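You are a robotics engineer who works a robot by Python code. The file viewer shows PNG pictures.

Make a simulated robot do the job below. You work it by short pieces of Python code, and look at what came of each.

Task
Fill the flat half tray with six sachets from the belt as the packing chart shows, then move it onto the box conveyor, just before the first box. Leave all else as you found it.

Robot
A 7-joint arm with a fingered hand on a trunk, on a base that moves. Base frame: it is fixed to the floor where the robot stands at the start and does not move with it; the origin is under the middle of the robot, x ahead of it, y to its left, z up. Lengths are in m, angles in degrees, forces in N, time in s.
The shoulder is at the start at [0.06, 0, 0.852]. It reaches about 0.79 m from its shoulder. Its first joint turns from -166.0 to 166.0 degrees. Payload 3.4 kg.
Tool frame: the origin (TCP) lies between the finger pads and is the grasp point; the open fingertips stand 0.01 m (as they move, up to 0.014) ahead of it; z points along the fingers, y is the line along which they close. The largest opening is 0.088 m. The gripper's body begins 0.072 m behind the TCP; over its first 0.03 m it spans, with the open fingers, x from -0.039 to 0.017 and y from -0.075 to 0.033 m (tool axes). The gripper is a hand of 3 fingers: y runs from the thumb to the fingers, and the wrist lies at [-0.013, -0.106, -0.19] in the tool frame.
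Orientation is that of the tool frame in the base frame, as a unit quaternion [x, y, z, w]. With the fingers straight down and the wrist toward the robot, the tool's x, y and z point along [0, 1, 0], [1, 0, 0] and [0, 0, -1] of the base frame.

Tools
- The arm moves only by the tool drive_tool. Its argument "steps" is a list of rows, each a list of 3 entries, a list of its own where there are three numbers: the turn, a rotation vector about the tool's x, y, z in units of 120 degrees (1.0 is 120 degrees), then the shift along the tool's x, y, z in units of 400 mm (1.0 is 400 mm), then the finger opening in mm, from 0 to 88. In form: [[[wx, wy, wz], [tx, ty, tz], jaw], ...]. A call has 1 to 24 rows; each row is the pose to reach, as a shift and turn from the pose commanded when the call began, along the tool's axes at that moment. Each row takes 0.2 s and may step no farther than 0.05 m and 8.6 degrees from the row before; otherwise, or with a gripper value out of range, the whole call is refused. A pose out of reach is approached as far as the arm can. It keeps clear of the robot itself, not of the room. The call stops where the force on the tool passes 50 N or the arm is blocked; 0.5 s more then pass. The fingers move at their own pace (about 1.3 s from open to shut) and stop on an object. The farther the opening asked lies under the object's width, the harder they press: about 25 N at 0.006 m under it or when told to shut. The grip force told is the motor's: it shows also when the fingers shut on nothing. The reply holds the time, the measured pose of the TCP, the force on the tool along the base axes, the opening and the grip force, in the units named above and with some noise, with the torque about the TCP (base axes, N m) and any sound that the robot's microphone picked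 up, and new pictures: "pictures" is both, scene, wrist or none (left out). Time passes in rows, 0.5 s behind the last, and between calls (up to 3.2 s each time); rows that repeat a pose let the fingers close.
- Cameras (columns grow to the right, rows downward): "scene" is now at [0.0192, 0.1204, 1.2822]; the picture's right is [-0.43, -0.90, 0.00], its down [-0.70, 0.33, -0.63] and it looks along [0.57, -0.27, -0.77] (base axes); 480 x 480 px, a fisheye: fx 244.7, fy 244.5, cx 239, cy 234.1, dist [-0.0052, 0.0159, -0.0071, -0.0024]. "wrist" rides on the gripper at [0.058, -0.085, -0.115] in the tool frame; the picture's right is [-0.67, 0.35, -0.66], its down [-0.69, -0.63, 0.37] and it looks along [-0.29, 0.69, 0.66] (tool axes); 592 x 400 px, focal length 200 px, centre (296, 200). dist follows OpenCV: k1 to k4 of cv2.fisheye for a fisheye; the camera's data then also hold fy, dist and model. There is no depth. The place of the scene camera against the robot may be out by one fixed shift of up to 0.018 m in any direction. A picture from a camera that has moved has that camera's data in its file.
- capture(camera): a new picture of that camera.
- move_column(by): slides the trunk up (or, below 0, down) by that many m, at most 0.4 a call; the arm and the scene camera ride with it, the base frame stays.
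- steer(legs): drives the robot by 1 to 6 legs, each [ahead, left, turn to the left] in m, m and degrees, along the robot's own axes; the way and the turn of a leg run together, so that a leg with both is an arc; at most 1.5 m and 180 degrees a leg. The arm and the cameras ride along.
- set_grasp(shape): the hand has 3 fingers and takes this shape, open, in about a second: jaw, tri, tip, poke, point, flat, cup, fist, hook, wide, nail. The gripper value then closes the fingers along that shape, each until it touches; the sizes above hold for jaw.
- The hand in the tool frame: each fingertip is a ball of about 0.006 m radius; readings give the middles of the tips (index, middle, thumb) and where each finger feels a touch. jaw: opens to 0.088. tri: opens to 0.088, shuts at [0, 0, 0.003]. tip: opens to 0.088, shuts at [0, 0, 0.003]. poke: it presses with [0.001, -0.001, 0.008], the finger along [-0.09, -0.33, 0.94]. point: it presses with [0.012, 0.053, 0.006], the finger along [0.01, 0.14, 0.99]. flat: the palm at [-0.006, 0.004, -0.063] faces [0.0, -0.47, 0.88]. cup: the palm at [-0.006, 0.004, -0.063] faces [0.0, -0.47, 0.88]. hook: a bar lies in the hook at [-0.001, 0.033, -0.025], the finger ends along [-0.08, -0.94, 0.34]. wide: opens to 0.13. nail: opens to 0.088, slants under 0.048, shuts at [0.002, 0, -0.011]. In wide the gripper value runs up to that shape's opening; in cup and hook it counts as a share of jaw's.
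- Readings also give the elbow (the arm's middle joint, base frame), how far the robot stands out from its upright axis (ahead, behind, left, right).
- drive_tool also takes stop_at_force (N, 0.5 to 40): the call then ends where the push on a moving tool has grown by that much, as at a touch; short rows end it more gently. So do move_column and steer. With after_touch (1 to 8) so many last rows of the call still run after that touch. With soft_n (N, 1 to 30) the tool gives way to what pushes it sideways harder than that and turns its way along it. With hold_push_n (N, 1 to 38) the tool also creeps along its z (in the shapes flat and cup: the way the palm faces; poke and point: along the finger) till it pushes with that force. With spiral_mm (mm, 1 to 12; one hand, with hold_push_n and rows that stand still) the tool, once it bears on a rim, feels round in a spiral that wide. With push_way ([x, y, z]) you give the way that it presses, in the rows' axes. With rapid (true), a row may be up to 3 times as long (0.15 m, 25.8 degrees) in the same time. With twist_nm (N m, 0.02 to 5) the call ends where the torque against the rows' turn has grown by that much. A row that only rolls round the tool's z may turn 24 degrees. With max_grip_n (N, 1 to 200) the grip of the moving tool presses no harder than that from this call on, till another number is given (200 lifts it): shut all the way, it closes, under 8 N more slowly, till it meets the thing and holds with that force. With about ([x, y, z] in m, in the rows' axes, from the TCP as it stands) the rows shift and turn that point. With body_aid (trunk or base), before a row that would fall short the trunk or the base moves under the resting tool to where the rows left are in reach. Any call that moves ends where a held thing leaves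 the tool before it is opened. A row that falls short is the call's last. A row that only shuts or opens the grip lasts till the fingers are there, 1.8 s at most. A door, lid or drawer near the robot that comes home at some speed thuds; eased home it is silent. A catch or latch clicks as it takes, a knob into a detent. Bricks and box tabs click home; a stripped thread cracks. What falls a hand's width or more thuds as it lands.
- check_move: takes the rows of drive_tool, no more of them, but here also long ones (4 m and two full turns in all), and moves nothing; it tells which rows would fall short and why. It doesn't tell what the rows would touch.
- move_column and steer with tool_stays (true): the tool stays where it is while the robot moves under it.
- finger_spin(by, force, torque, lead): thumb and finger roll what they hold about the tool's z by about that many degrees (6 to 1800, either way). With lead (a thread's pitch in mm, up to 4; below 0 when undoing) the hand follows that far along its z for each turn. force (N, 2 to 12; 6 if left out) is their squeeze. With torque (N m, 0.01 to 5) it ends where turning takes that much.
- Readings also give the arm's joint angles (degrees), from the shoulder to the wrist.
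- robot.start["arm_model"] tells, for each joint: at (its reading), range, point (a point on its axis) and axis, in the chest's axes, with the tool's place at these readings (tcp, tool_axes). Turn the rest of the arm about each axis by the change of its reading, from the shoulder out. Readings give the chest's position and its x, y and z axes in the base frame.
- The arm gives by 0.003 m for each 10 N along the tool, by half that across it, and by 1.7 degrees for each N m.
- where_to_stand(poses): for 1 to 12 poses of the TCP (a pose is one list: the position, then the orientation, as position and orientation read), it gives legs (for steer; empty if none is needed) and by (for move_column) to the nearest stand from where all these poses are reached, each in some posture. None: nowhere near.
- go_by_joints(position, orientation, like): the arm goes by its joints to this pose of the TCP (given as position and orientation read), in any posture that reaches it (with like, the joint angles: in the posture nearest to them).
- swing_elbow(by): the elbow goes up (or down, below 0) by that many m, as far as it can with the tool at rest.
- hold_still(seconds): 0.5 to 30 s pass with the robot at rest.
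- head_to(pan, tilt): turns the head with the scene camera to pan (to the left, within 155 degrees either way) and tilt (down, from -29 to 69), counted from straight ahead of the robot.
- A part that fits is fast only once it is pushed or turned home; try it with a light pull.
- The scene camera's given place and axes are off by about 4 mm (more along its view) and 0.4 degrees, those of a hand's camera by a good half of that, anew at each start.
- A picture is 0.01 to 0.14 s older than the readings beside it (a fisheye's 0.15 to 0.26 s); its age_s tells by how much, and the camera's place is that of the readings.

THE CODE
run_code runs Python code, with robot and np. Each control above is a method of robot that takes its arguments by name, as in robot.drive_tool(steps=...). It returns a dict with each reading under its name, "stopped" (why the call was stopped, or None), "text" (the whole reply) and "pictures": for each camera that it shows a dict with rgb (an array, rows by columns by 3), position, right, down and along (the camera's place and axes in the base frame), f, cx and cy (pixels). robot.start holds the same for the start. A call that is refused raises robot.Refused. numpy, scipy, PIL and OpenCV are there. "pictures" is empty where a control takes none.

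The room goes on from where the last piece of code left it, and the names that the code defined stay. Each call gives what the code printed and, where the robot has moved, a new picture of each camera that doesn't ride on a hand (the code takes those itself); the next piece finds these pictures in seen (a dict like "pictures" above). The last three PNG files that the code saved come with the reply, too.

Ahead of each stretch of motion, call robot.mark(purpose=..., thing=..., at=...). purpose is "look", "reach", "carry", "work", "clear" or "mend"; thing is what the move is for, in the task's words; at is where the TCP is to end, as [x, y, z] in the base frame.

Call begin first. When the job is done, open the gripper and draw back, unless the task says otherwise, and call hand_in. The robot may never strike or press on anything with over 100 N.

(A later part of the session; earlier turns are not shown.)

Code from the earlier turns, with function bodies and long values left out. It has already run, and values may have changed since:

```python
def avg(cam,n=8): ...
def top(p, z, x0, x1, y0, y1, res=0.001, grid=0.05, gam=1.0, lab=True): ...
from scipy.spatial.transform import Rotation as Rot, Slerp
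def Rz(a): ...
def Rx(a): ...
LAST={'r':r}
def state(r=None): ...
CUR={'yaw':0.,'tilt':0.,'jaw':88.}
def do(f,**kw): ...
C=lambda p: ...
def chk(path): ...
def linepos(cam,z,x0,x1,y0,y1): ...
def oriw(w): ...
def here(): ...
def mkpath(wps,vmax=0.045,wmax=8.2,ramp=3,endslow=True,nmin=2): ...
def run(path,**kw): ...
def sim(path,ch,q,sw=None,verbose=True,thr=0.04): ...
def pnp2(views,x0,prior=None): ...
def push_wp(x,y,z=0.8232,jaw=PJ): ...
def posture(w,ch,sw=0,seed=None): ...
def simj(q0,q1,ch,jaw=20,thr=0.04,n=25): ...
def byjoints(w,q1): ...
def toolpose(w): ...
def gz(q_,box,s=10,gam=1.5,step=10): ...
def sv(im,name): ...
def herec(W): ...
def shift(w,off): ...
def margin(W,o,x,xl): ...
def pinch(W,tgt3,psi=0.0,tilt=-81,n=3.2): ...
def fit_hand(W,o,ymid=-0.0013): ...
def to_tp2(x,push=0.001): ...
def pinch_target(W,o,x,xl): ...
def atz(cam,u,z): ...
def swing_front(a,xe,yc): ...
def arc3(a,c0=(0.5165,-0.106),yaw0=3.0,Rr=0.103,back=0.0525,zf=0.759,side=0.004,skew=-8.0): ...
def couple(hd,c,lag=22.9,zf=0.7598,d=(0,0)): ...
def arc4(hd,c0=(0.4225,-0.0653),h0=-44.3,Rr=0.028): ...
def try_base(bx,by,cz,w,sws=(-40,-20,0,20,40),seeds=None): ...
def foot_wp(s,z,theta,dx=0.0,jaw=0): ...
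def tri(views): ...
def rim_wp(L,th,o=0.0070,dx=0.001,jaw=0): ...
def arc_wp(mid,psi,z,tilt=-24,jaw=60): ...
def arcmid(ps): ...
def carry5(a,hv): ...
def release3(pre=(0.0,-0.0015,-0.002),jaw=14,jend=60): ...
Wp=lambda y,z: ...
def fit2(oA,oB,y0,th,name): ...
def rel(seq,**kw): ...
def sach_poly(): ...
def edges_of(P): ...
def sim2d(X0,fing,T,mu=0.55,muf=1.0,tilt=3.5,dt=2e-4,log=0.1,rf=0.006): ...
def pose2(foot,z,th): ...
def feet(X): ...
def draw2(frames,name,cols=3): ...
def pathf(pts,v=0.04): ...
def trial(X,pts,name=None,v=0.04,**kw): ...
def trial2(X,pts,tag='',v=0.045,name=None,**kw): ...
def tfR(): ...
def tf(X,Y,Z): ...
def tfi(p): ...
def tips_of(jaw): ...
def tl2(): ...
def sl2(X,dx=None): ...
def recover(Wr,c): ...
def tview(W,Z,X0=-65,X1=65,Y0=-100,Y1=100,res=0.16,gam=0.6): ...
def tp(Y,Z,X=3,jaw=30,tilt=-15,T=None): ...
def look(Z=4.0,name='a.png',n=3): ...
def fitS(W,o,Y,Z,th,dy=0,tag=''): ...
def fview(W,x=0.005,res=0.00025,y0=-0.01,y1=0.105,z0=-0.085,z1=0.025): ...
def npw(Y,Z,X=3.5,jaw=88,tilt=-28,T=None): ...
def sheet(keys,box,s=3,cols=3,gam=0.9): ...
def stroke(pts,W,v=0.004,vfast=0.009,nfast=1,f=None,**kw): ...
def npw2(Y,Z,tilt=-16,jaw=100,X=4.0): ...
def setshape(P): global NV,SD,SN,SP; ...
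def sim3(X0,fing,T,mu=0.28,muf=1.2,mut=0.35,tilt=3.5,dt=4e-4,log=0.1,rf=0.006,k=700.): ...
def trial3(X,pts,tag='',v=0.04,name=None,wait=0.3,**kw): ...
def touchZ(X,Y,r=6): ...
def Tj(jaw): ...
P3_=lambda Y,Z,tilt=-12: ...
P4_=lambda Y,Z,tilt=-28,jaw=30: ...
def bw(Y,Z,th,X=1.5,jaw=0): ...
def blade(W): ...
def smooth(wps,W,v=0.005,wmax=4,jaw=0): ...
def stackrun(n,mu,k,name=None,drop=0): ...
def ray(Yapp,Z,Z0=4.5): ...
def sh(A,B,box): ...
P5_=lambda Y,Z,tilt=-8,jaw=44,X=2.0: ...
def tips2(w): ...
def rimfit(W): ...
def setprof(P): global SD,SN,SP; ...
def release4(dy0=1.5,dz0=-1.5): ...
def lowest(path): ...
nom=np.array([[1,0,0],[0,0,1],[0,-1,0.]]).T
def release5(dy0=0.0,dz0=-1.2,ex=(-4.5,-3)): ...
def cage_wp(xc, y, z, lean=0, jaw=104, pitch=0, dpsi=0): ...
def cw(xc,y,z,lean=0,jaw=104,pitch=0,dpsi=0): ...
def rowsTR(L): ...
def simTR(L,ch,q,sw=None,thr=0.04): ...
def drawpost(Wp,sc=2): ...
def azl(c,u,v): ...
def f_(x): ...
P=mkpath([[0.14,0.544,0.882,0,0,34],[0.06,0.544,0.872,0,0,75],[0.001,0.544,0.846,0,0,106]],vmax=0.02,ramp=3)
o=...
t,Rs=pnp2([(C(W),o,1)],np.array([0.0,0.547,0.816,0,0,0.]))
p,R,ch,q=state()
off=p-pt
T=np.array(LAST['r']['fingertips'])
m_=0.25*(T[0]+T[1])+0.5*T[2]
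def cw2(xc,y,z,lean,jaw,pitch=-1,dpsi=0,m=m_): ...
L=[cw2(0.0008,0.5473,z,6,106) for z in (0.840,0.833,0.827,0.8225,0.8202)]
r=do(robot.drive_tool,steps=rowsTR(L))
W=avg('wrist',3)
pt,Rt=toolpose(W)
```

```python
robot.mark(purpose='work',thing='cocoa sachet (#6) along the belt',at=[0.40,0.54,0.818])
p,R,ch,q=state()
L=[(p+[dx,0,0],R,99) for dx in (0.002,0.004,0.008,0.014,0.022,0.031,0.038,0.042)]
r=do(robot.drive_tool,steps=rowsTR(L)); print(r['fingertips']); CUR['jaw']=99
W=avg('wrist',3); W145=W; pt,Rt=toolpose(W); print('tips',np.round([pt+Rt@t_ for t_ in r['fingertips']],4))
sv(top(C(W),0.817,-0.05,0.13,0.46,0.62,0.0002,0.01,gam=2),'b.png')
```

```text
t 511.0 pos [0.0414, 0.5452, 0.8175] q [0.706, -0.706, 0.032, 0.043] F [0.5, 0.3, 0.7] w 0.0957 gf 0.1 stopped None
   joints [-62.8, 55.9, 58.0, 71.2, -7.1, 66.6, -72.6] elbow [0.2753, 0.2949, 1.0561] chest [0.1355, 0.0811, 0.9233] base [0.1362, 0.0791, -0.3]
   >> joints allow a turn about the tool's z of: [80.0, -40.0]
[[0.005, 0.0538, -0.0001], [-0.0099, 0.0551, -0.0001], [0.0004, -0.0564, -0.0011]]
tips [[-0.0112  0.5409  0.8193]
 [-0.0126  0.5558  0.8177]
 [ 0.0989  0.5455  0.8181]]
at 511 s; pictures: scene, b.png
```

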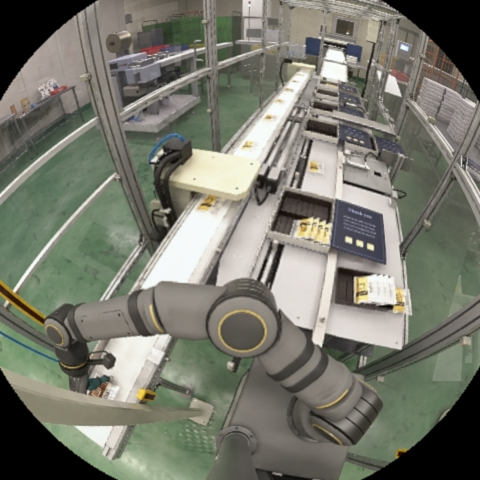

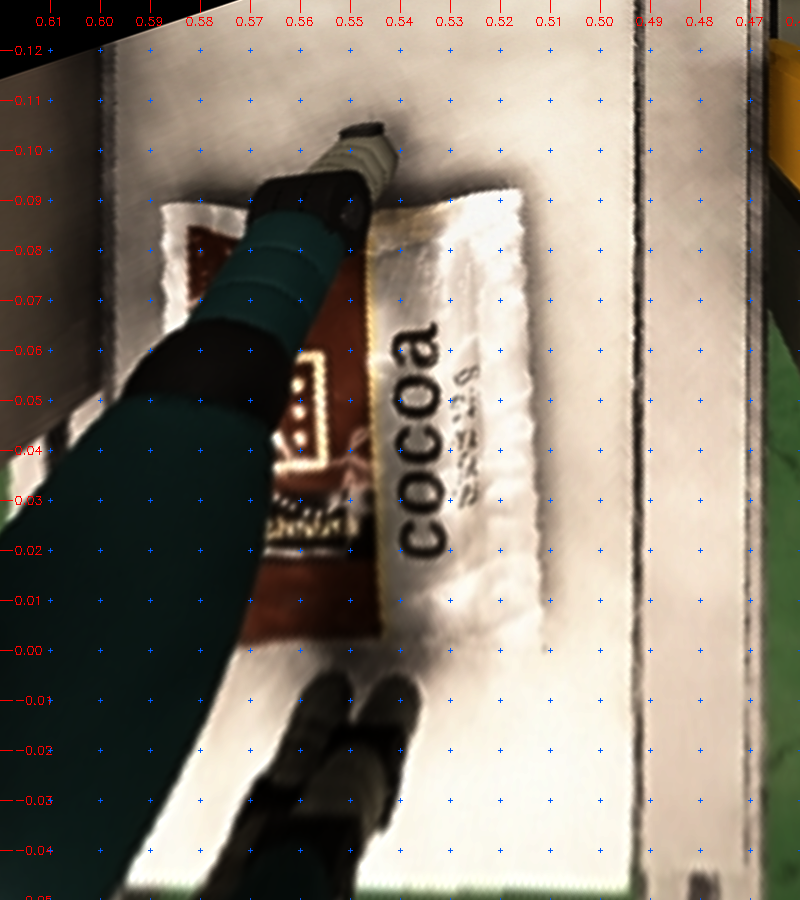

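```python
p,R,ch,q=state(); pt,Rt=toolpose(W); off=p-pt
T=np.array(LAST['r']['fingertips']); m_=0.25*(T[0]+T[1])+0.5*T[2]; c0=pt+Rt@m_; print(c0)
def slideL(x0,x1,y0,y1,z,l0,l1,d0,d1,vmax=0.02):
    xs=mkpath([[x0,0,0,0,0,0],[x1,0,0,0,0,0]],vmax=vmax,ramp=4)[:,0]; s=(xs-x0)/(x1-x0)
    return [cw2(x_,y0+(y1-y0)*s_,z,l0+(l1-l0)*s_,99,-1,d0+(d1-d0)*min(1,2*s_),m_) for x_,s_ in zip(xs,s)]
L=slideL(c0[0],0.20,c0[1],c0[1]-0.002,c0[2],6,1,0,-2.7); simTR(L,ch,q)
r=do(robot.drive_tool,steps=rowsTR(L)); print(r['fingertips'])
W=avg('wrist',3); W146=W; pt,Rt=toolpose(W); print('tips',np.round([pt+Rt@t_ for t_ in r['fingertips']],4))
sv(top(C(W),0.817,0.11,0.29,0.46,0.62,0.0002,0.01,gam=2),'b.png')
```

```text
[0.0435 0.547  0.8183]
 rows 11 bad 0 qend [-41.  54.  60.  76.  -7.  71. -88.] elbow [0.34 0.25 1.06] {'belt': (-0.004, 'thumb'), 'guide': (0.026, 'pip'), 'rail_far': (0.031, 'tip')}
t 513.7 pos [0.1984, 0.5438, 0.817] q [-0.69, 0.723, 0.0, -0.015] F [0.0, -0.3, 0.1] w 0.0969 gf 0.1 stopped None
   joints [-41.5, 54.2, 59.4, 75.8, -6.4, 70.9, -88.0] elbow [0.3411, 0.2477, 1.06] chest [0.1358, 0.081, 0.9233] base [0.1362, 0.0791, -0.3]
   >> joints allow a turn about the tool's z of: [80.0, -50.0]
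[[0.0055, 0.0553, -0.0003], [-0.0095, 0.0556, 0.0005], [0.0004, -0.0564, -0.0011]]
tips [[0.144  0.5408 0.8191]
 [0.1443 0.5558 0.8179]
 [0.2558 0.541  0.8174]]
at 514 s; pictures: scene, b.png
```

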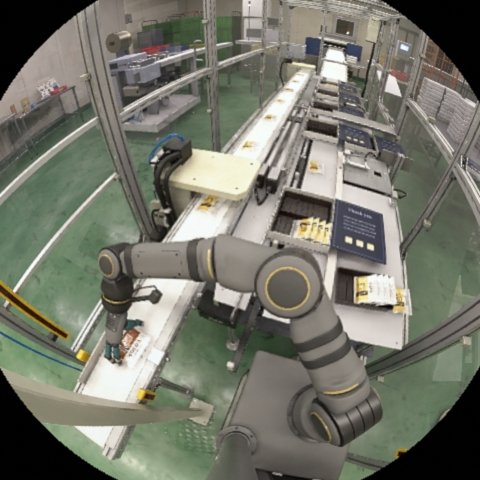

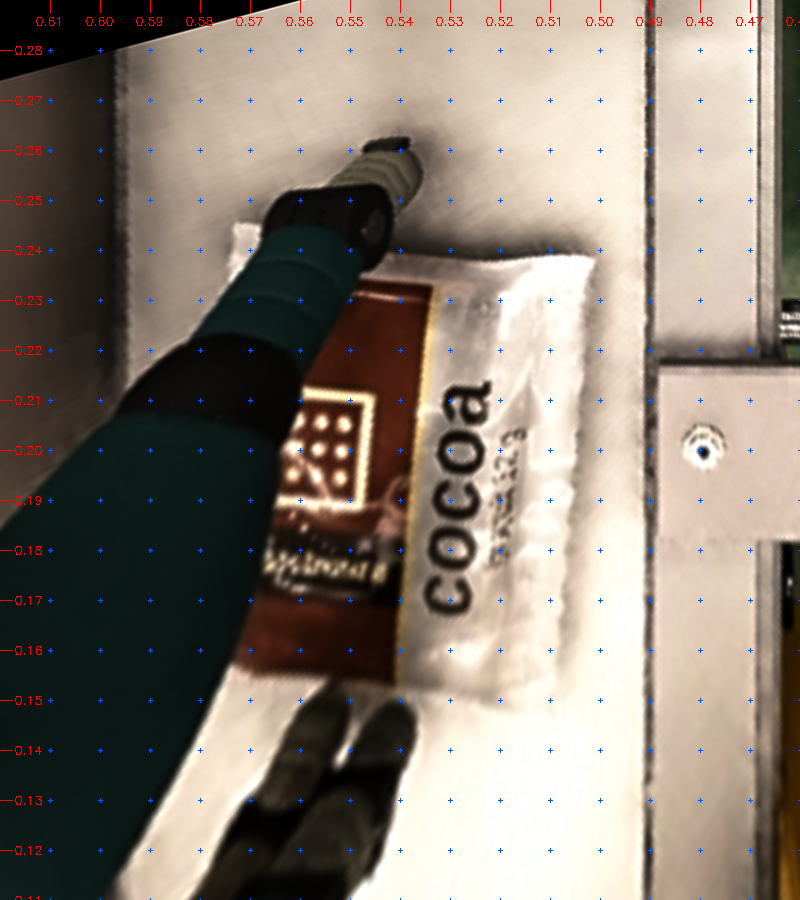

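```python
p,R,ch,q=state(); pt,Rt=toolpose(W); off=p-pt
T=np.array(LAST['r']['fingertips']); f_m=0.5*(T[0]+T[1]); f0=pt+Rt@f_m; print(f0)
xs=mkpath([[f0[0],0,0,0,0,0],[0.265,0,0,0,0,0]],vmax=0.017,ramp=3)[:,0]
L=[cw2(x_,f0[1]-0.0065*min(1,(x_-f0[0])/0.045),f0[2],np.interp(x_,[f0[0],0.265],[1,-3]),99,-1,np.interp(x_,[f0[0],f0[0]+0.05],[-2.7,0.5]),f_m) for x_ in xs]
simTR(L,ch,q)
r=do(robot.drive_tool,steps=rowsTR(L)); print(r['fingertips'])
W=avg('wrist',3); W147=W; pt,Rt=toolpose(W); print('tips',np.round([pt+Rt@t_ for t_ in r['fingertips']],4))
sv(top(C(W),0.817,0.23,0.41,0.46,0.62,0.0002,0.01,gam=2),'b.png')
```

```text
[0.1441 0.5483 0.8185]
 rows 10 bad 0 qend [ -35.   60.   58.   62.  -10.   83. -103.] elbow [0.37 0.24 1.04] {'belt': (-0.004, 'thumb'), 'guide': (0.029, 'pip'), 'rail_far': (0.032, 'tip')}
t 516.2 pos [0.3185, 0.5394, 0.8175] q [0.71, -0.703, -0.025, -0.014] F [-0.8, -0.3, 0.2] w 0.0981 gf 0.0 stopped None
   joints [-34.6, 59.4, 57.8, 62.9, -9.4, 83.2, -103.2] elbow [0.3732, 0.2355, 1.0408] chest [0.136, 0.081, 0.9233] base [0.1362, 0.0791, -0.3]
   >> joints allow a turn about the tool's z of: [100.0, -40.0]
[[0.0055, 0.0553, -0.0003], [-0.0095, 0.0556, 0.0005], [0.0001, -0.0557, -0.0024]]
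tips [[0.2648 0.5338 0.819 ]
 [0.2644 0.5488 0.819 ]
 [0.3758 0.5404 0.8195]]
at 516 s; pictures: scene, b.png
```

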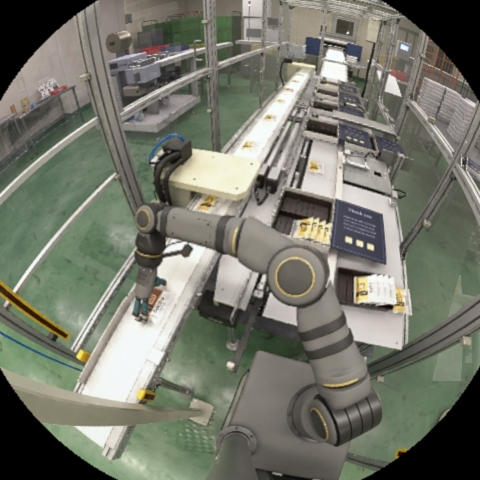

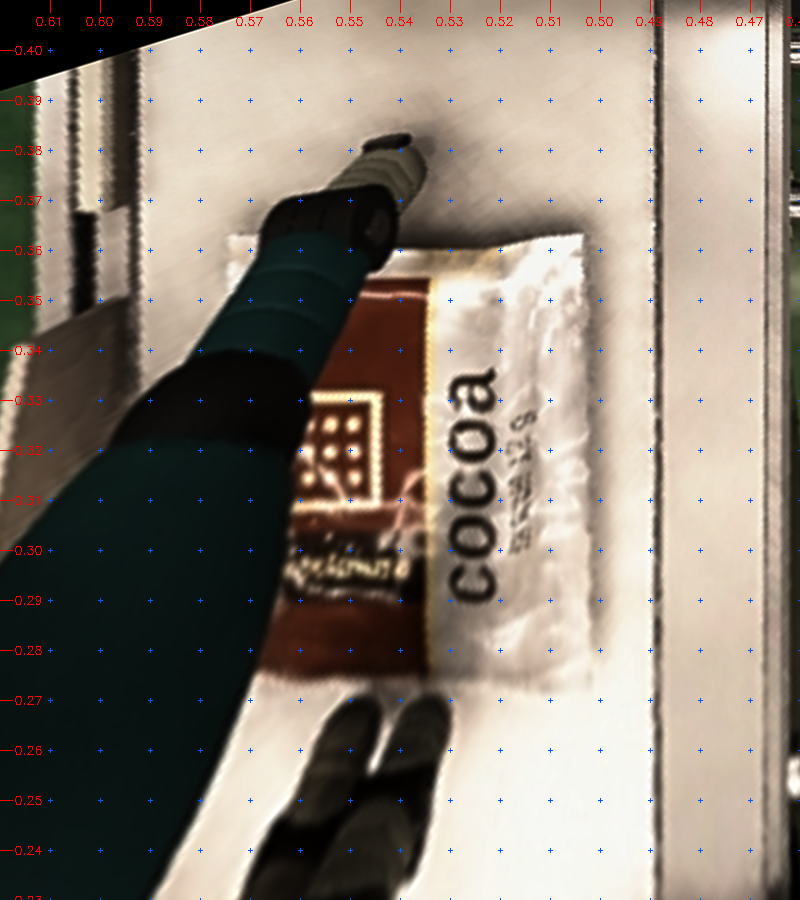

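```python
p,R,ch,q=state(); pt,Rt=toolpose(W); off=p-pt
T=np.array(LAST['r']['fingertips']); f_m=0.5*(T[0]+T[1]); f0=pt+Rt@f_m; print(f0)
xe=0.389
xs=mkpath([[f0[0],0,0,0,0,0],[xe,0,0,0,0,0]],vmax=0.018,ramp=3)[:,0]
I=lambda x_,a,b:np.interp(x_,[f0[0],xe],[a,b])
L=[cw2(x_,I(x_,f0[1],f0[1]-0.003),f0[2]-0.0004,I(x_,-3,-5),99,I(x_,-1,8),0.5,f_m) for x_ in xs]
simTR(L,ch,q); rows=rowsTR(L); t_=robot.check_move(steps=rows)['text']; print(t_); assert 'every row' in t_
r=do(robot.drive_tool,steps=rows); print(r['fingertips'])
W=avg('wrist',3); W148=W; pt,Rt=toolpose(W); print('tips',np.round([pt+Rt@t_ for t_ in r['fingertips']],4))
sv(top(C(W),0.817,0.35,0.53,0.46,0.62,0.0002,0.01,gam=2),'b.png')
```

```text
[0.2646 0.5413 0.819 ]
 rows 9 bad 0 qend [ -39.   67.   52.   35.  -18.   97. -114.] elbow [0.37 0.26 1.01] {'belt': (-0.004, 'thumb'), 'guide': (0.038, 'tip'), 'rail_far': (0.039, 'tip')}
every row is in reach
fingertips at the last pose, as now bent (base frame): [[0.388, 0.531, 0.818], [0.387, 0.546, 0.819], [0.498, 0.535, 0.835]]
t 518.6 pos [0.4428, 0.5362, 0.8246] q [-0.704, 0.705, -0.019, 0.08] F [-0.2, 0.9, 1.1] w 0.0981 gf 0.0 stopped None
   joints [-39.2, 66.5, 51.3, 35.5, -17.2, 97.1, -114.0] elbow [0.3708, 0.258, 1.0048] chest [0.1361, 0.081, 0.9233] base [0.1362, 0.0791, -0.3]
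   >> joints allow a turn about the tool's z of: [110.0, 0.0]
[[0.0055, 0.0553, -0.0003], [-0.0095, 0.0556, 0.0005], [0.0001, -0.0557, -0.0024]]
tips [[0.3886 0.53   0.8178]
 [0.3883 0.545  0.8183]
 [0.4982 0.5346 0.8358]]
at 519 s; pictures: scene, b.png
```

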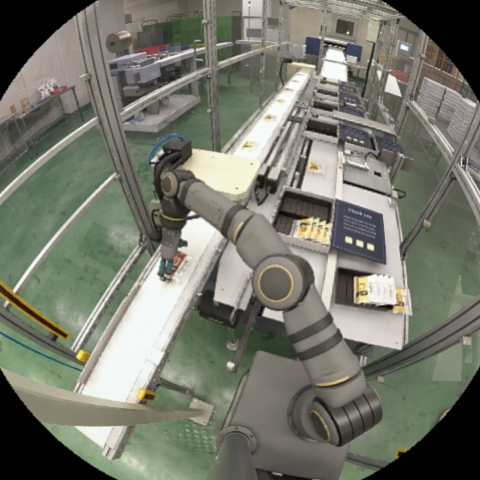

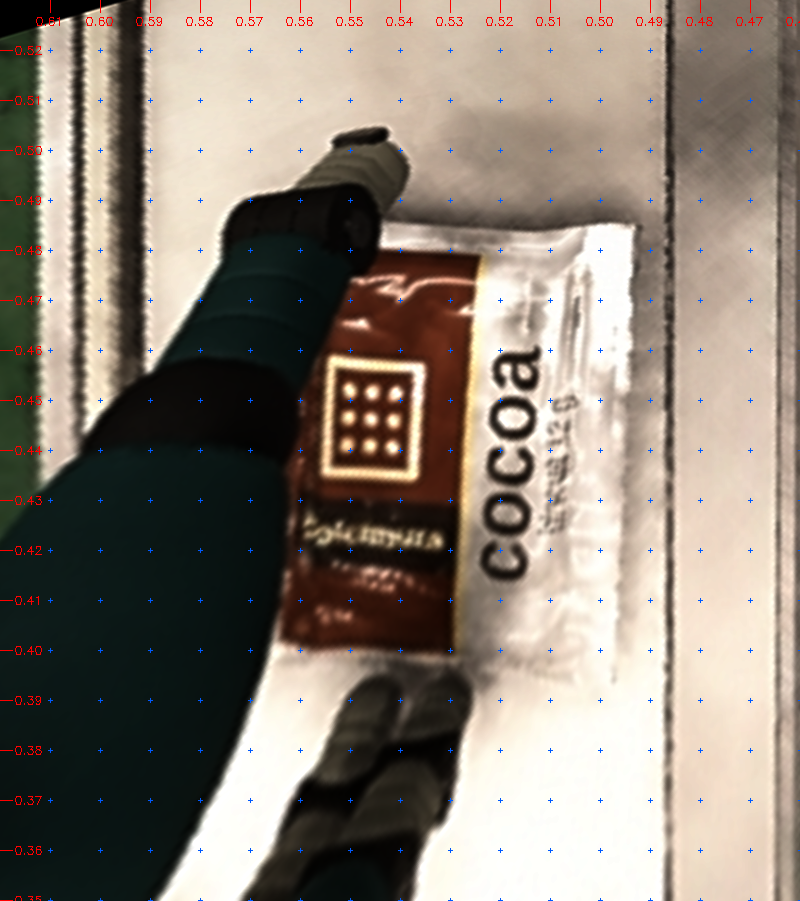

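```python
p,R,ch,q=state(); x=0.441
robot.mark(purpose='reach',thing='cocoa sachet (#6), far edge',at=[x,0.58,0.8232])
L=[(p+np.array(d),R,j) for d,j in (([-0.002,0,0.005],99),([-0.004,-0.001,0.016],99),([-0.008,-0.005,0.032],85),([-0.012,-0.011,0.046],68),([-0.014,-0.015,0.052],54))]
ql=simTR(L,ch,q); rows=rowsTR(L); t_=robot.check_move(steps=rows)['text']; print(t_)
w=push_wp(x,0.568,0.872,54); q1=posture(w,ch,12); simj(ql,q1,ch,54,thr=0.05,n=41)
```

```text
rows 5 bad 0 qend [ -36.   59.   54.   42.  -15.   99. -110.] elbow [0.37 0.24 1.04] {'belt': (0.001, 'tip')}
every row is in reach
fingertips at the last pose, as now bent (base frame): [[0.374, 0.516, 0.87], [0.373, 0.531, 0.871], [0.484, 0.52, 0.887]]
 joints [ -36.   59.   54.   42.  -15.   99. -110.] -> [-45.  23.  31.  99. -67.  40. 116.] near {'belt': (0.02, 'tip'), 'rail_far': (0.034, 'tip')}
  tcp [[0.43, 0.52, 0.88], [0.43, 0.52, 0.87], [0.43, 0.51, 0.87], [0.43, 0.51, 0.86], [0.43, 0.52, 0.86], [0.43, 0.52, 0.86], [0.44, 0.53, 0.85], [0.44, 0.54, 0.86], [0.44, 0.55, 0.86], [0.44, 0.56, 0.86], [0.44, 0.57, 0.87]]
at 519 s; pictures: scene
```

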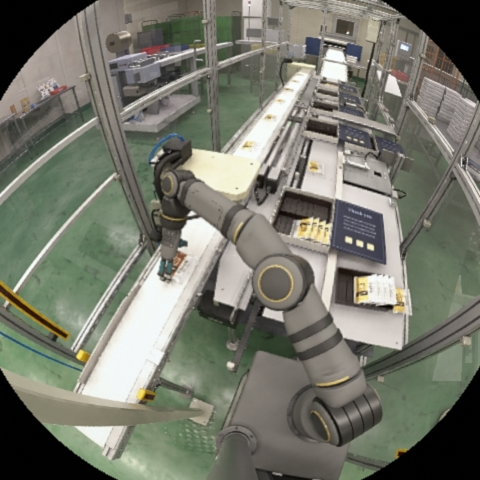

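```python
L=[(p+np.array(d),R,j) for d,j in (([-0.002,0,0.005],99),([-0.004,-0.001,0.017],99),([-0.008,-0.005,0.036],85),([-0.012,-0.011,0.055],68),([-0.014,-0.015,0.065],54))]
ql=simTR(L,ch,q); rows=rowsTR(L); t_=robot.check_move(steps=rows)['text']; assert 'every row' in t_
w=push_wp(x,0.570,0.880,54); q1=posture(w,ch,12); simj(ql,q1,ch,54,thr=0.05,n=41)
r=do(robot.drive_tool,steps=rows); CUR['jaw']=54
r=byjoints(w,q1); print(r['fingertips'])
W=avg('wrist',4); W149=W; pt,Rt=toolpose(W); print('tips',np.round([pt+Rt@t_ for t_ in r['fingertips']],4))
sv(top(C(W),0.8162,0.35,0.53,0.44,0.62,0.0002,0.01,gam=2.5),'b.png'); print('dark',linepos(C(W),0.810,0.365,0.38,0.474,0.496))
```

```text
rows 5 bad 0 qend [ -37.   59.   54.   39.  -15.  101. -110.] elbow [0.37 0.24 1.04] {'belt': (0.001, 'tip')}
 joints [ -37.   59.   54.   39.  -15.  101. -110.] -> [-45.  23.  31.  97. -65.  40. 114.] near {'belt': (0.032, 'tip'), 'rail_far': (0.041, 'tip')}
  tcp [[0.43, 0.52, 0.89], [0.43, 0.52, 0.88], [0.43, 0.52, 0.88], [0.43, 0.52, 0.88], [0.43, 0.52, 0.87], [0.43, 0.53, 0.87], [0.43, 0.54, 0.87], [0.44, 0.55, 0.87], [0.44, 0.56, 0.87], [0.44, 0.56, 0.87], [0.44, 0.57, 0.88]]
t 520.3 pos [0.4296, 0.5202, 0.8903] q [-0.705, 0.705, -0.02, 0.08] F [0.6, 0.8, 0.5] w 0.0595 gf 0.0 stopped None
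   joints [-36.6, 58.2, 53.3, 39.6, -14.2, 101.0, -110.3] elbow [0.3688, 0.2401, 1.0407] chest [0.1361, 0.081, 0.9233] base [0.1362, 0.0791, -0.3]
   >> joints allow a turn about the tool's z of: [110.0, -10.0]
t 524.3 pos [0.4423, 0.5702, 0.8808] q [0.645, 0.735, 0.156, -0.137] F [-0.6, -0.5, -0.9] w 0.0555 gf 0.1 stopped None
   joints [-45.3, 22.3, 29.9, 97.3, -63.8, 40.3, 113.3] elbow [0.2756, 0.181, 1.1513] chest [0.1361, 0.0813, 0.9207] base [0.1362, 0.0791, -0.3]
[[0.0052, 0.0326, 0.0034], [-0.0095, 0.033, 0.0035], [-0.0002, -0.0339, 0.0031]]
tips [[0.4738 0.5785 0.8804]
 [0.4761 0.5653 0.8744]
 [0.4085 0.5657 0.8749]]
dark 0.4866
at 524 s; pictures: scene, b.png
```

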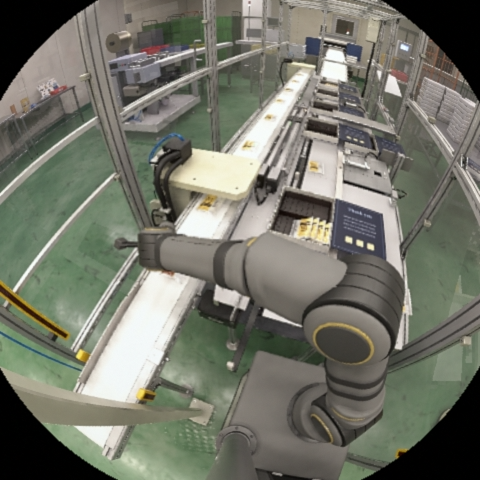

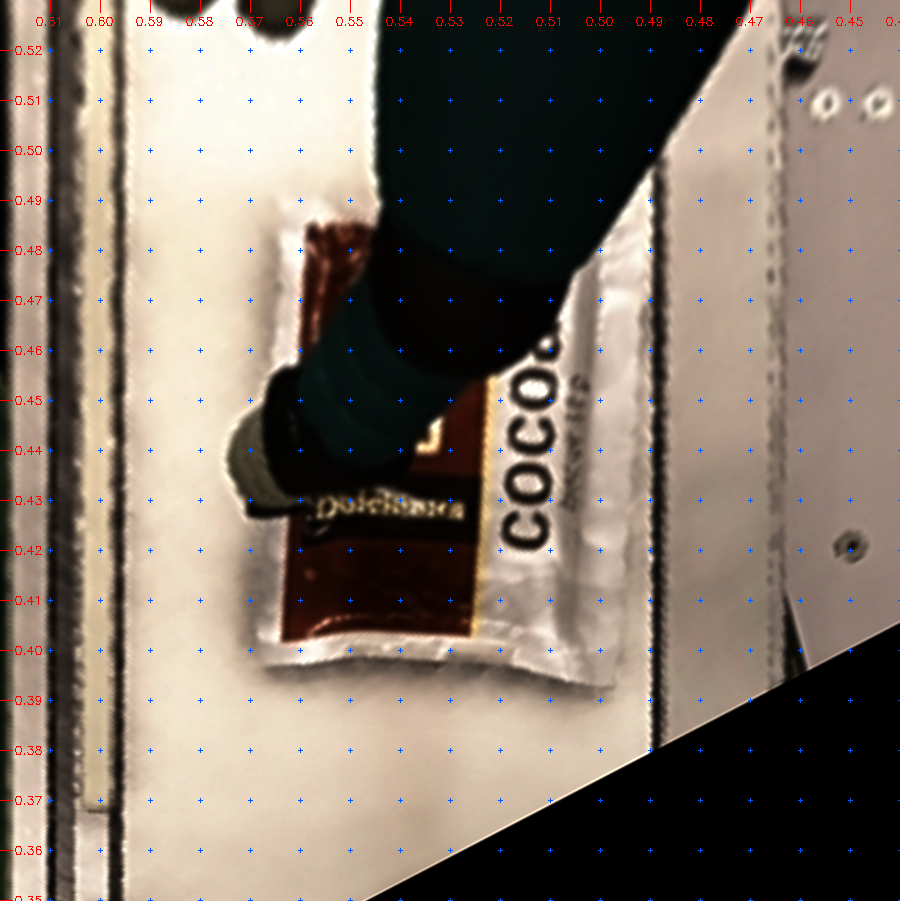

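```python
p,R,ch,q=state(); h,off=herec(W); print(off); x=0.442
P_=lambda y,z=0.8232: shift(push_wp(x,y,z,54),off)
path=np.vstack([mkpath([h,P_(0.579,0.856),P_(0.583,0.836),P_(0.583)],vmax=0.016,ramp=2),mkpath([P_(0.583),P_(0.5175)],vmax=0.010,ramp=2)]); print(len(path)); sim(path,ch,q,thr=0.03)
t_=chk(path)['text']; assert 'every row' in t_
robot.mark(purpose='work',thing='cocoa sachet (#6) to the belt edge',at=[x,0.5175,0.8232])
r=run(path)
W=avg('wrist',6); W150=W; pt,Rt=toolpose(W); print(pt,np.round([pt+Rt@t_ for t_ in r['fingertips']],4))
sv(gz(W,(250,195,400,385),6,1.3),'a.png'); sv(top(C(W),0.8160,0.35,0.53,0.40,0.58,0.0002,0.01,gam=2.5),'b.png')
```

```text
[0.0002 0.0016 0.0012]
13
 rows 13 bad 0 qend [-46.  18.  24. 114. -77.  30. 130.] qmin [-50.  18.  24.  96. -77.  30. 113.] qmax [-45.  30.  30. 114. -64.  40. 130.] maxstep [1. 2. 1. 3. 3. 1. 3.] elbow [0.26 0.17 1.16]
  near: {'belt': (0.002, 'tip'), 'rail_far': (0.004, 'tip')}
check: every row is in reach
fingertips at the last pose, as now bent (base frame): [[0.472, 0.528, 0.825], [0.475, 0.515, 0.819], [0.407, 0.516, 0.819]]
t 527.4 pos [0.4405, 0.5187, 0.8225] q [0.645, 0.735, 0.156, -0.137] F [0.4, 0.7, 0.6] w 0.0555 gf 0.0 stopped None
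   joints [-44.1, 18.1, 25.9, 113.9, -78.2, 31.0, 130.9] elbow [0.2666, 0.1688, 1.1628] chest [0.1361, 0.0813, 0.9208] base [0.1362, 0.0791, -0.3]
   >> joints allow a turn about the tool's z of: [130.0, -20.0]
[0.4417 0.5176 0.8241] [[0.4734 0.5276 0.8248]
 [0.4757 0.5151 0.8188]
 [0.4081 0.5147 0.8194]]
at 527 s; pictures: scene, a.png, b.png
```

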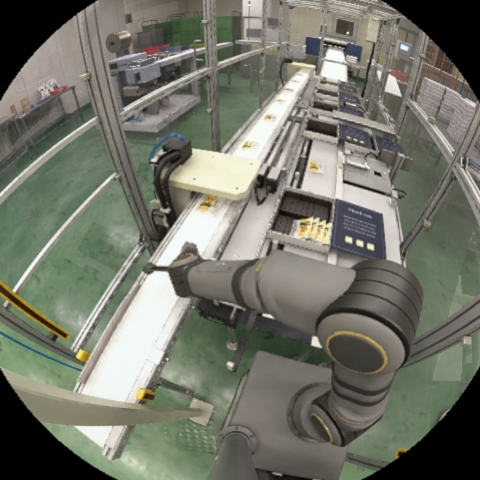

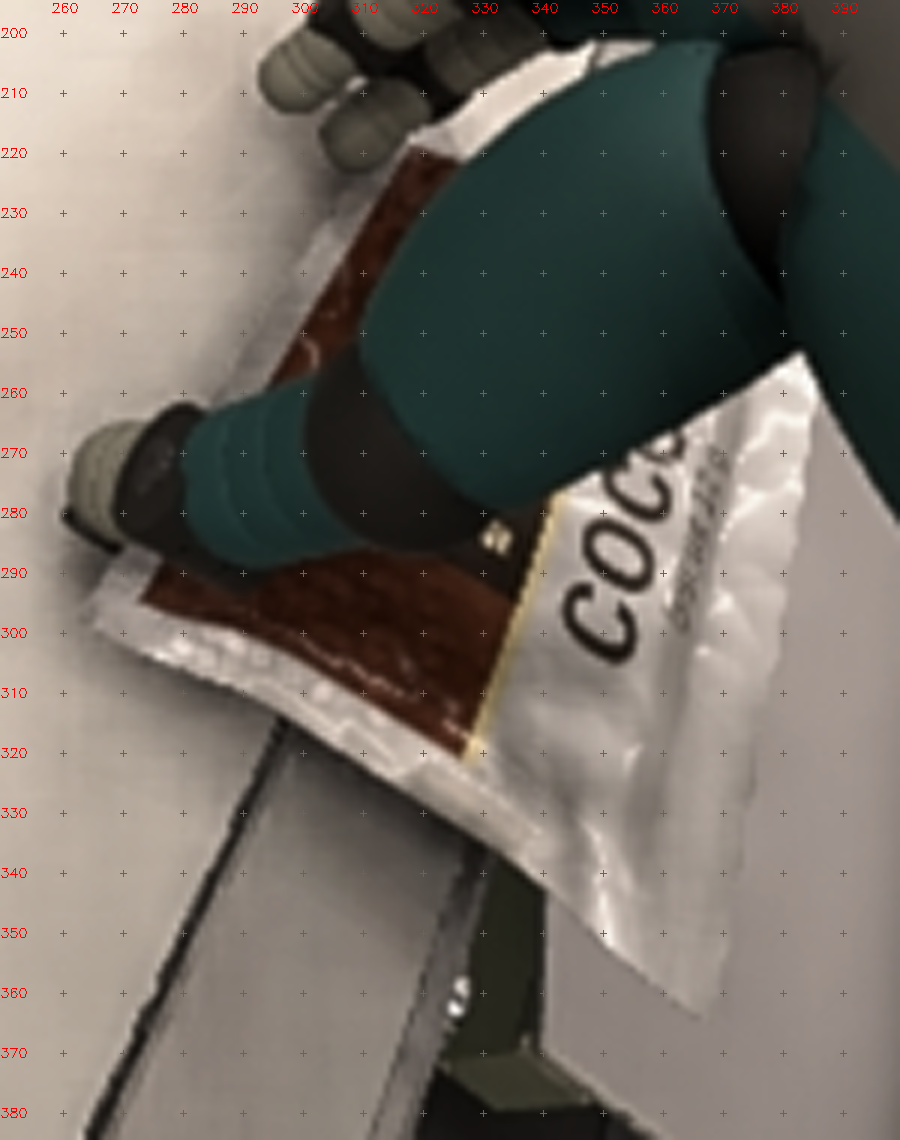

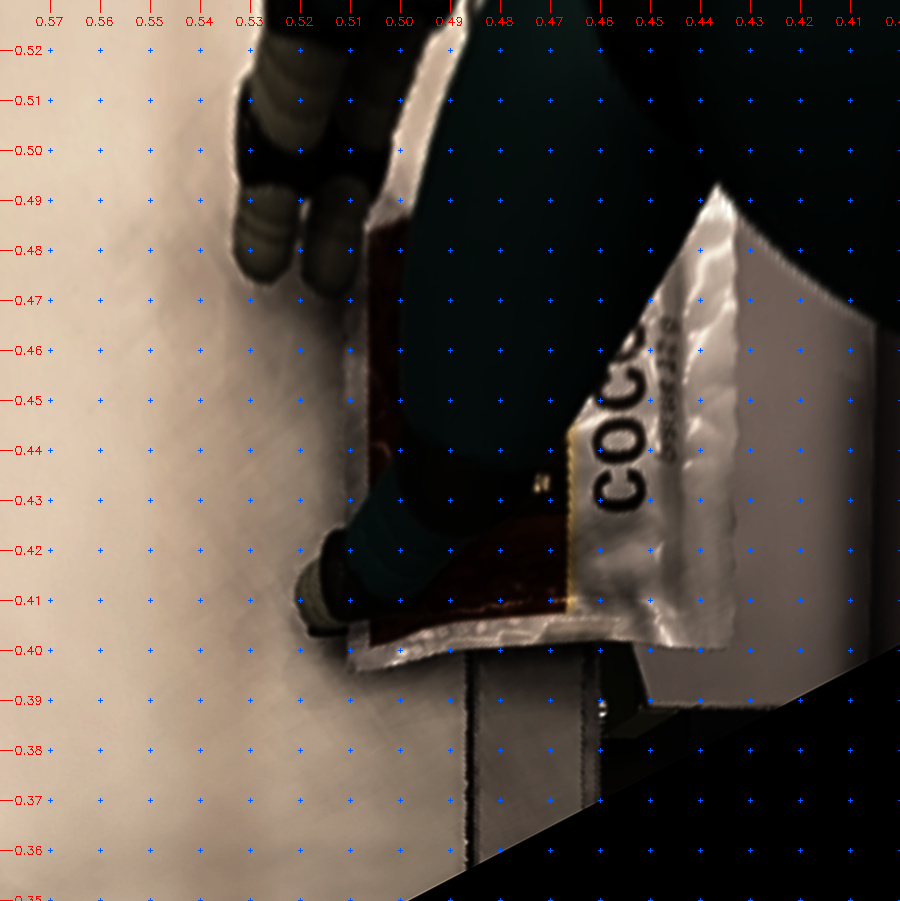

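```python
o=dict(y1=(272.8,294.8),y2=(327.6,322.0),y3=(317.6,218.6),c1=(263.5,297.0),c4=(367.5,365.0),b2=(335.0,295.0))
t8,R8=margin(W,o,0.442,0.378)
p,R,ch,q=state()
path=to_tp2(0.442,push=0.003); print(len(path)); sim(path,ch,q,thr=0.03); chk(path)
```

```text
res [ 0.1  0.3  0.7 -0.6  0.1  0.2 -0.6  0.2 -0.8  0.2  0.6 -0.4]
centre [0.4434 0.475  0.8184] [-7.9  1.4  0.1] dark 0.4847 margin tilted 0.0138 level 0.0129
20
 rows 20 bad 0 qend [-37.   6.  -3. 136.  76.  37.  60.] qmin [-44.  -6.  -3. 113. -79.  23.  60.] qmax [-35.  18.  28. 137.  76.  37. 135.] maxstep [ 2.  4.  5.  2. 16.  5. 13.] elbow [0.25 0.12 1.18]
  near: {'belt': (0.0, 'tip'), 'table': (0.024, 'pip'), 'sideguide': (0.014, 'pip')}
check: every row is in reach
fingertips at the last pose, as now bent (base frame): [[0.447, 0.407, 0.789], [0.433, 0.407, 0.788], [0.442, 0.417, 0.854]]
at 527 s; pictures: scene
```

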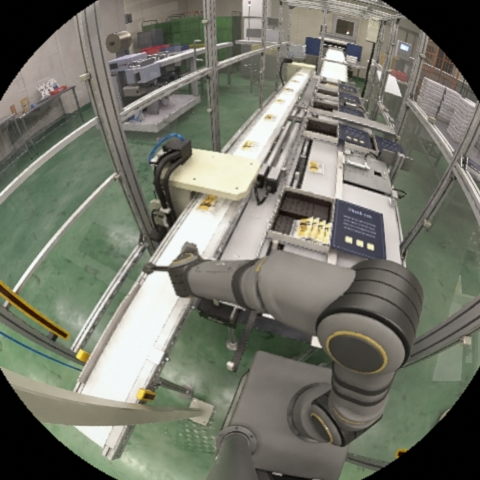

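```python
path=to_tp2(0.4428,push=0.0055); t_=chk(path)['text']; assert 'every row' in t_
robot.mark(purpose='reach',thing='cocoa sachet (#6) at the belt edge',at=[0.443,0.450,0.8176])
r=run(path)
W=avg('wrist',5); W151=W; print(toolpose(W)[0]); sv(gz(W,(190,190,310,300),9,2.0),'a.png')
```

```text
check: every row is in reach
fingertips at the last pose, as now bent (base frame): [[0.448, 0.407, 0.789], [0.434, 0.407, 0.788], [0.443, 0.417, 0.854]]
t 532.2 pos [0.4447, 0.4099, 0.8226] q [0.761, 0.0, 0.002, -0.649] F [0.1, -0.1, -0.5] w 0.0344 gf 0.1 stopped None
   joints [-36.5, 5.9, -2.4, 135.2, 75.9, 36.6, 60.6] elbow [0.2473, 0.1171, 1.1768] chest [0.1362, 0.081, 0.9208] base [0.1362, 0.0791, -0.3]
   >> joints allow a turn about the tool's z of: [160.0, -20.0]
[0.4445 0.4079 0.8235]
at 532 s; pictures: scene, a.png
```

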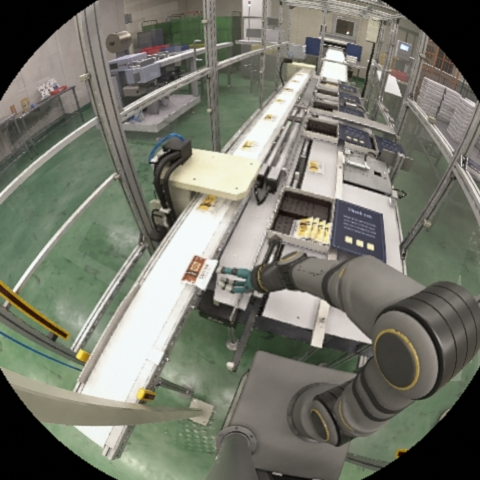

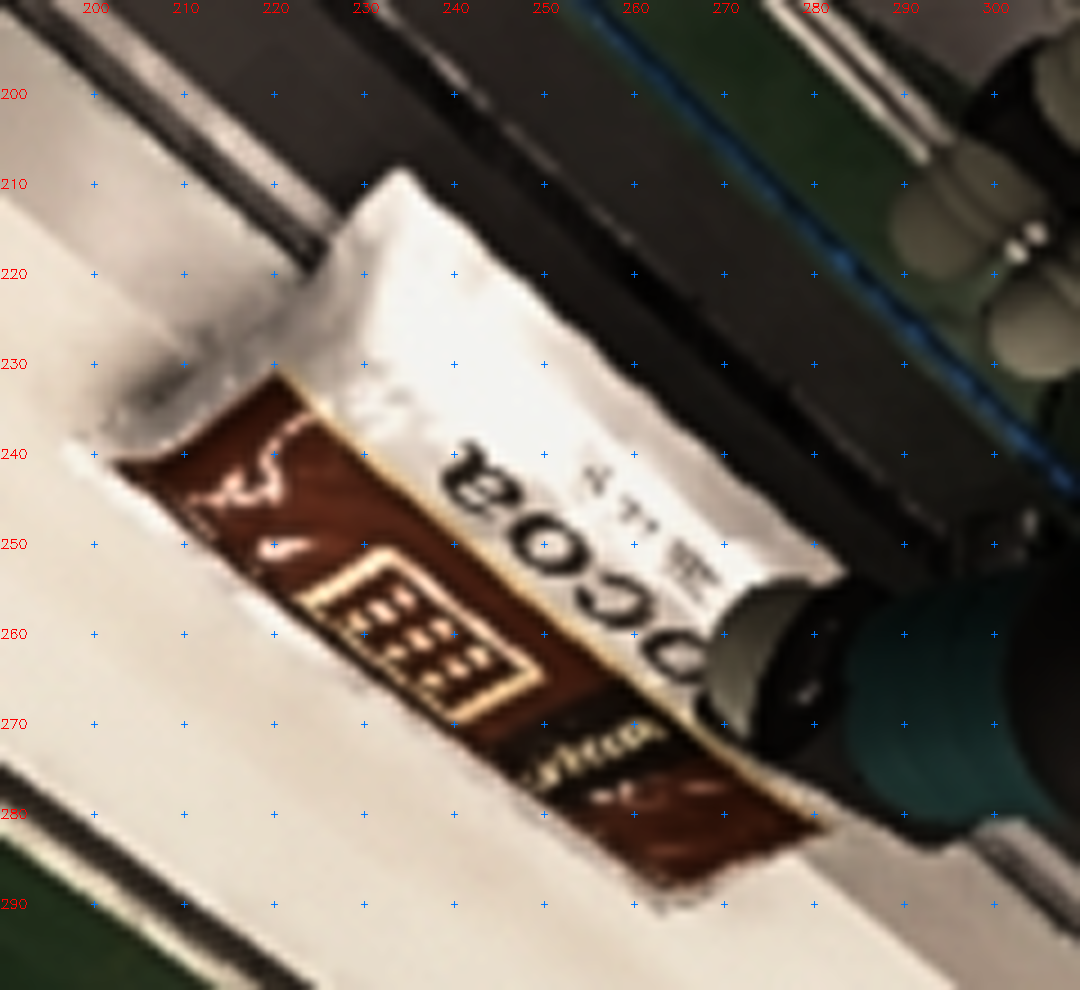

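```python
o={'l2':(232.4,250.2),'l3':(250.2,264.8),'l4':(240.4,270.2),'l1':(222.0,256.4),'y4':(220.6,230.2),'y2':(283.0,281.4),'y3':(200.8,241.2),'y1':(264.0,289.0),'c3':(234.0,208.0),'c2':(196.4,239.6),'c1':(263.0,291.4)}
tg,ps=pinch_target(W,o,0.443,0.513); print(tg,ps)
```

```text
res [-0.   0.5 -0.3 -0.3 -1.1 -0.5  0.8  0.4  0.6  0.5  0.2  0.2  0.3 -0.5 -0.6 -0.2 -0.2 -0.4 -0.5  0.2  0.7  0.1]
[0.4428 0.4667 0.8192] [ 0.6 -0.6 -0.1] [np.float64(0.488), np.float64(0.4639), np.float64(0.4586)] dz 0.0018 dy -0.0029
[np.float64(0.4435635094278531), np.float64(0.44711434623558544), np.float64(0.8193754669745819)] -0.10273352743507894
at 532 s; pictures: none, as the robot has not moved
```

```python
r=pinch(W,tg,ps); W=avg('wrist',3); W152=W; sv(gz(W,(200,175,350,300),8),'a.png')
```

```text
t 533.9 pos [0.4429, 0.4481, 0.8175] q [0.76, 0.0, 0.001, -0.65] F [0.1, -0.3, -0.5] w 0.0344 gf 0.0 stopped None
   joints [-39.5, 10.7, 0.8, 130.1, 78.6, 32.5, 63.1] elbow [0.2612, 0.1334, 1.168] chest [0.1362, 0.0811, 0.9208] base [0.1362, 0.0791, -0.3]
   >> joints allow a turn about the tool's z of: [170.0, -10.0]
t 535.7 pos [0.4429, 0.4481, 0.8175] q [0.76, 0.0, 0.001, -0.65] F [0.2, -0.5, 0.6] w 0.0002 gf 3.4 stopped None
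   joints [-39.5, 10.7, 0.8, 130.1, 78.7, 32.5, 63.0] elbow [0.2612, 0.1334, 1.168] chest [0.1362, 0.0811, 0.9208] base [0.1362, 0.0791, -0.3]
   >> mean force: [0.19, -0.02, -0.06]
   >> touch: [[0.005, 0.0002, 0.003], [-0.0096, 0.0003, 0.0041], [0.0005, -0.0086, 0.0032]]
   >> joints allow a turn about the tool's z of: [170.0, -10.0]
   tips [[0.0053, 0.0043, 0.003], [-0.0089, 0.0055, 0.0036], [0.0002, -0.0138, 0.0028]]
at 536 s; pictures: scene, a.png
```

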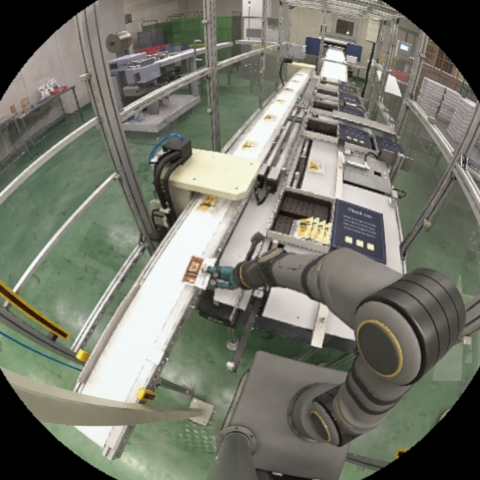

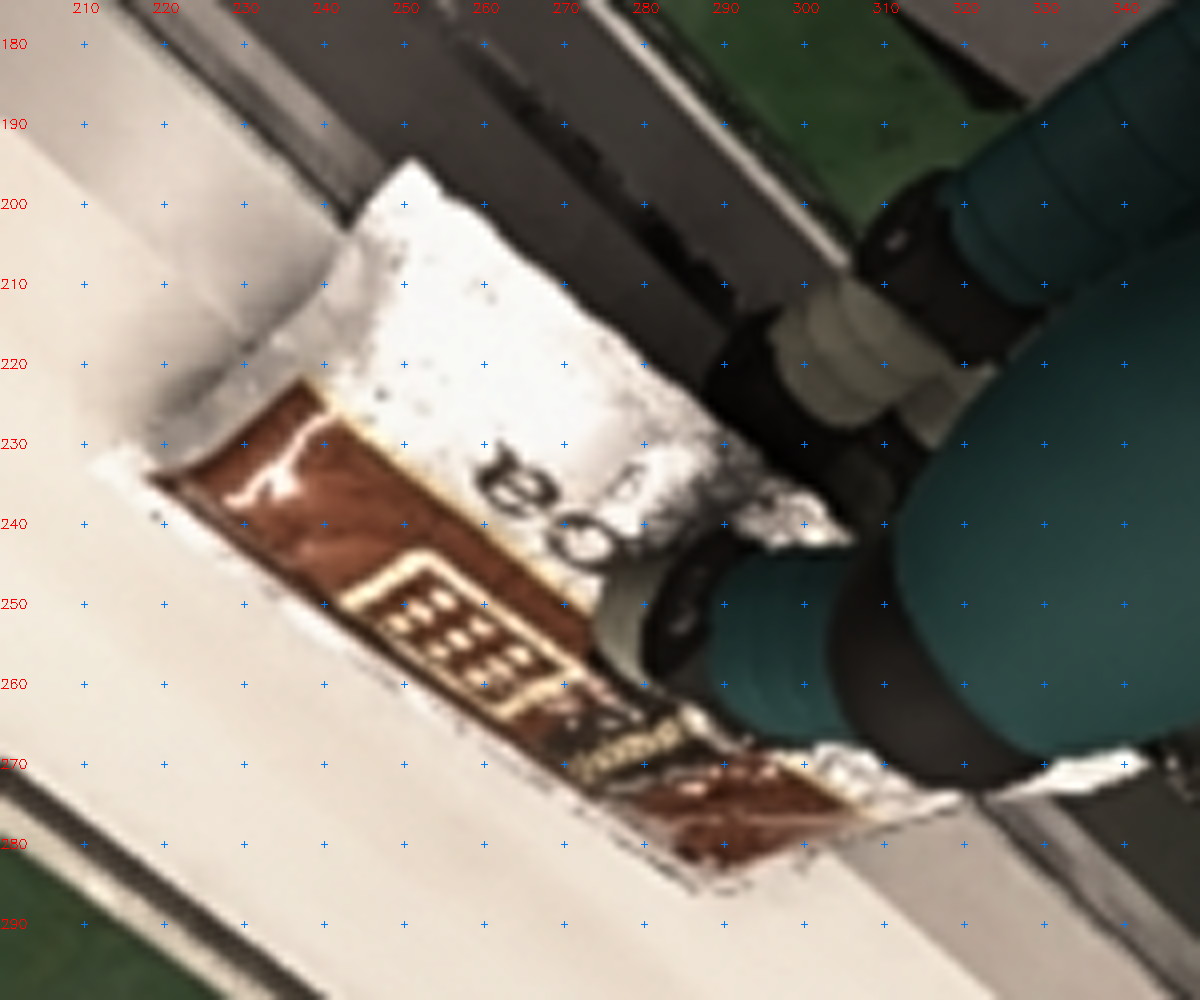

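```python
o={'l2':(251.6,242.8),'l3':(271.4,258.2),'l4':(262.8,264.4),'l1':(241.6,250.0),'y4':(237.6,221.0),'y2':(308.4,276.6),'y3':(216.6,234.2),'y1':(288.0,284.4),'c3':(251.0,193.8),'c2':(210.6,233.0),'c1':(287.0,287.0),'c4':(343.4,270.0)}
TH,RH=fit_hand(W,o,-0.0045)
RH=nom@Rot.from_euler('xyz',[1,0,0],degrees=True).as_matrix(); TH=np.array([TH[0],-0.0045,TH[2]])
hv=bw(44,30,76,0.3); print(hv.round(3))
p,R,ch,q=state(); h=np.array(here(),float)
path=mkpath(carry5(h,hv),vmax=0.04,wmax=7); sim(path,ch,q); print(lowest(path).round(3).tolist()[-7:]); t_=chk(path)['text']; assert 'every row' in t_
robot.mark(purpose='carry',thing='cocoa sachet (#6) into slot 6',at=[float(a) for a in bw(44,3,76)[:3]])
r=run(path); W=look(4.5,'a.png',4); W153=W; blade(W); print(r['fingertips'])
sv(gz(W,(200,165,355,305),7,1.0),'b.png')
```

```text
res [-0.1  0.9  0.6  0.5 -2.6 -0.  -0.4  0.6  0.1  0.4  2.2  0.6 -0.2 -1.  -0.6 -0.2 -0.4 -0.3  0.1 -0.7  0.7 -0.1  0.1 -0.1  1.3]
centre in tool [-0.0023 -0.0054  0.0223] rot vs nominal (sachet xyz) [ 5.2 -2.4  3.2] pinch in sachet [ 0.0011 -0.0196 -0.0009]
[  0.557   0.041   0.838 -90.    -13.      0.      4.7  ]
 rows 17 bad 0 qend [-22.   6. -19. 116. -26.  61. 101.] qmin [-40.  -3. -20. 111. -26.  32.  63.] qmax [-19.  11.   1. 131.  79.  68. 101.] maxstep [3. 5. 3. 3. 7. 5. 7.] elbow [0.26 0.09 1.18]
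  near: {'belt': (0.003, 'tip'), 'table': (0.04, 'pip'), 'tray': (0.036, 'tip')}
[[0.181, 0.846], [0.15, 0.838], [0.123, 0.83], [0.099, 0.817], [0.077, 0.8], [0.065, 0.787], [0.059, 0.781]]
check: every row is in reach
fingertips at the last pose, as now bent (base frame): [[0.562, 0.039, 0.831], [0.548, 0.037, 0.831], [0.556, 0.056, 0.836]]
t 539.8 pos [0.5573, 0.0422, 0.8367] q [0.993, 0.042, -0.006, -0.113] F [0.0, 0.9, 0.1] w 0.0002 gf 3.1 stopped None
   joints [-20.2, 6.1, -17.2, 115.2, -25.6, 60.8, 101.0] elbow [0.257, 0.0936, 1.1775] chest [0.137, 0.0813, 0.9215] base [0.1362, 0.0791, -0.3]
   >> touch: [[0.0053, -0.0009, 0.004], [-0.0106, 0.0005, 0.0041], [0.0002, -0.0089, 0.0023]]
   >> joints allow a turn about the tool's z of: [120.0, -60.0]
tips in tray [[7.8, 24.2, 81.6], [-7.9, 24.0, 81.0], [2.7, 41.8, 85.9]]
blade {'c1': [-46.7, 45.8, 30.1], 'c2': [46.4, 46.2, 29.0]}
[[0.0053, 0.0043, 0.003], [-0.0104, 0.0046, 0.0036], [0.0002, -0.0138, 0.0028]]
at 540 s; pictures: scene, a.png, b.png
```

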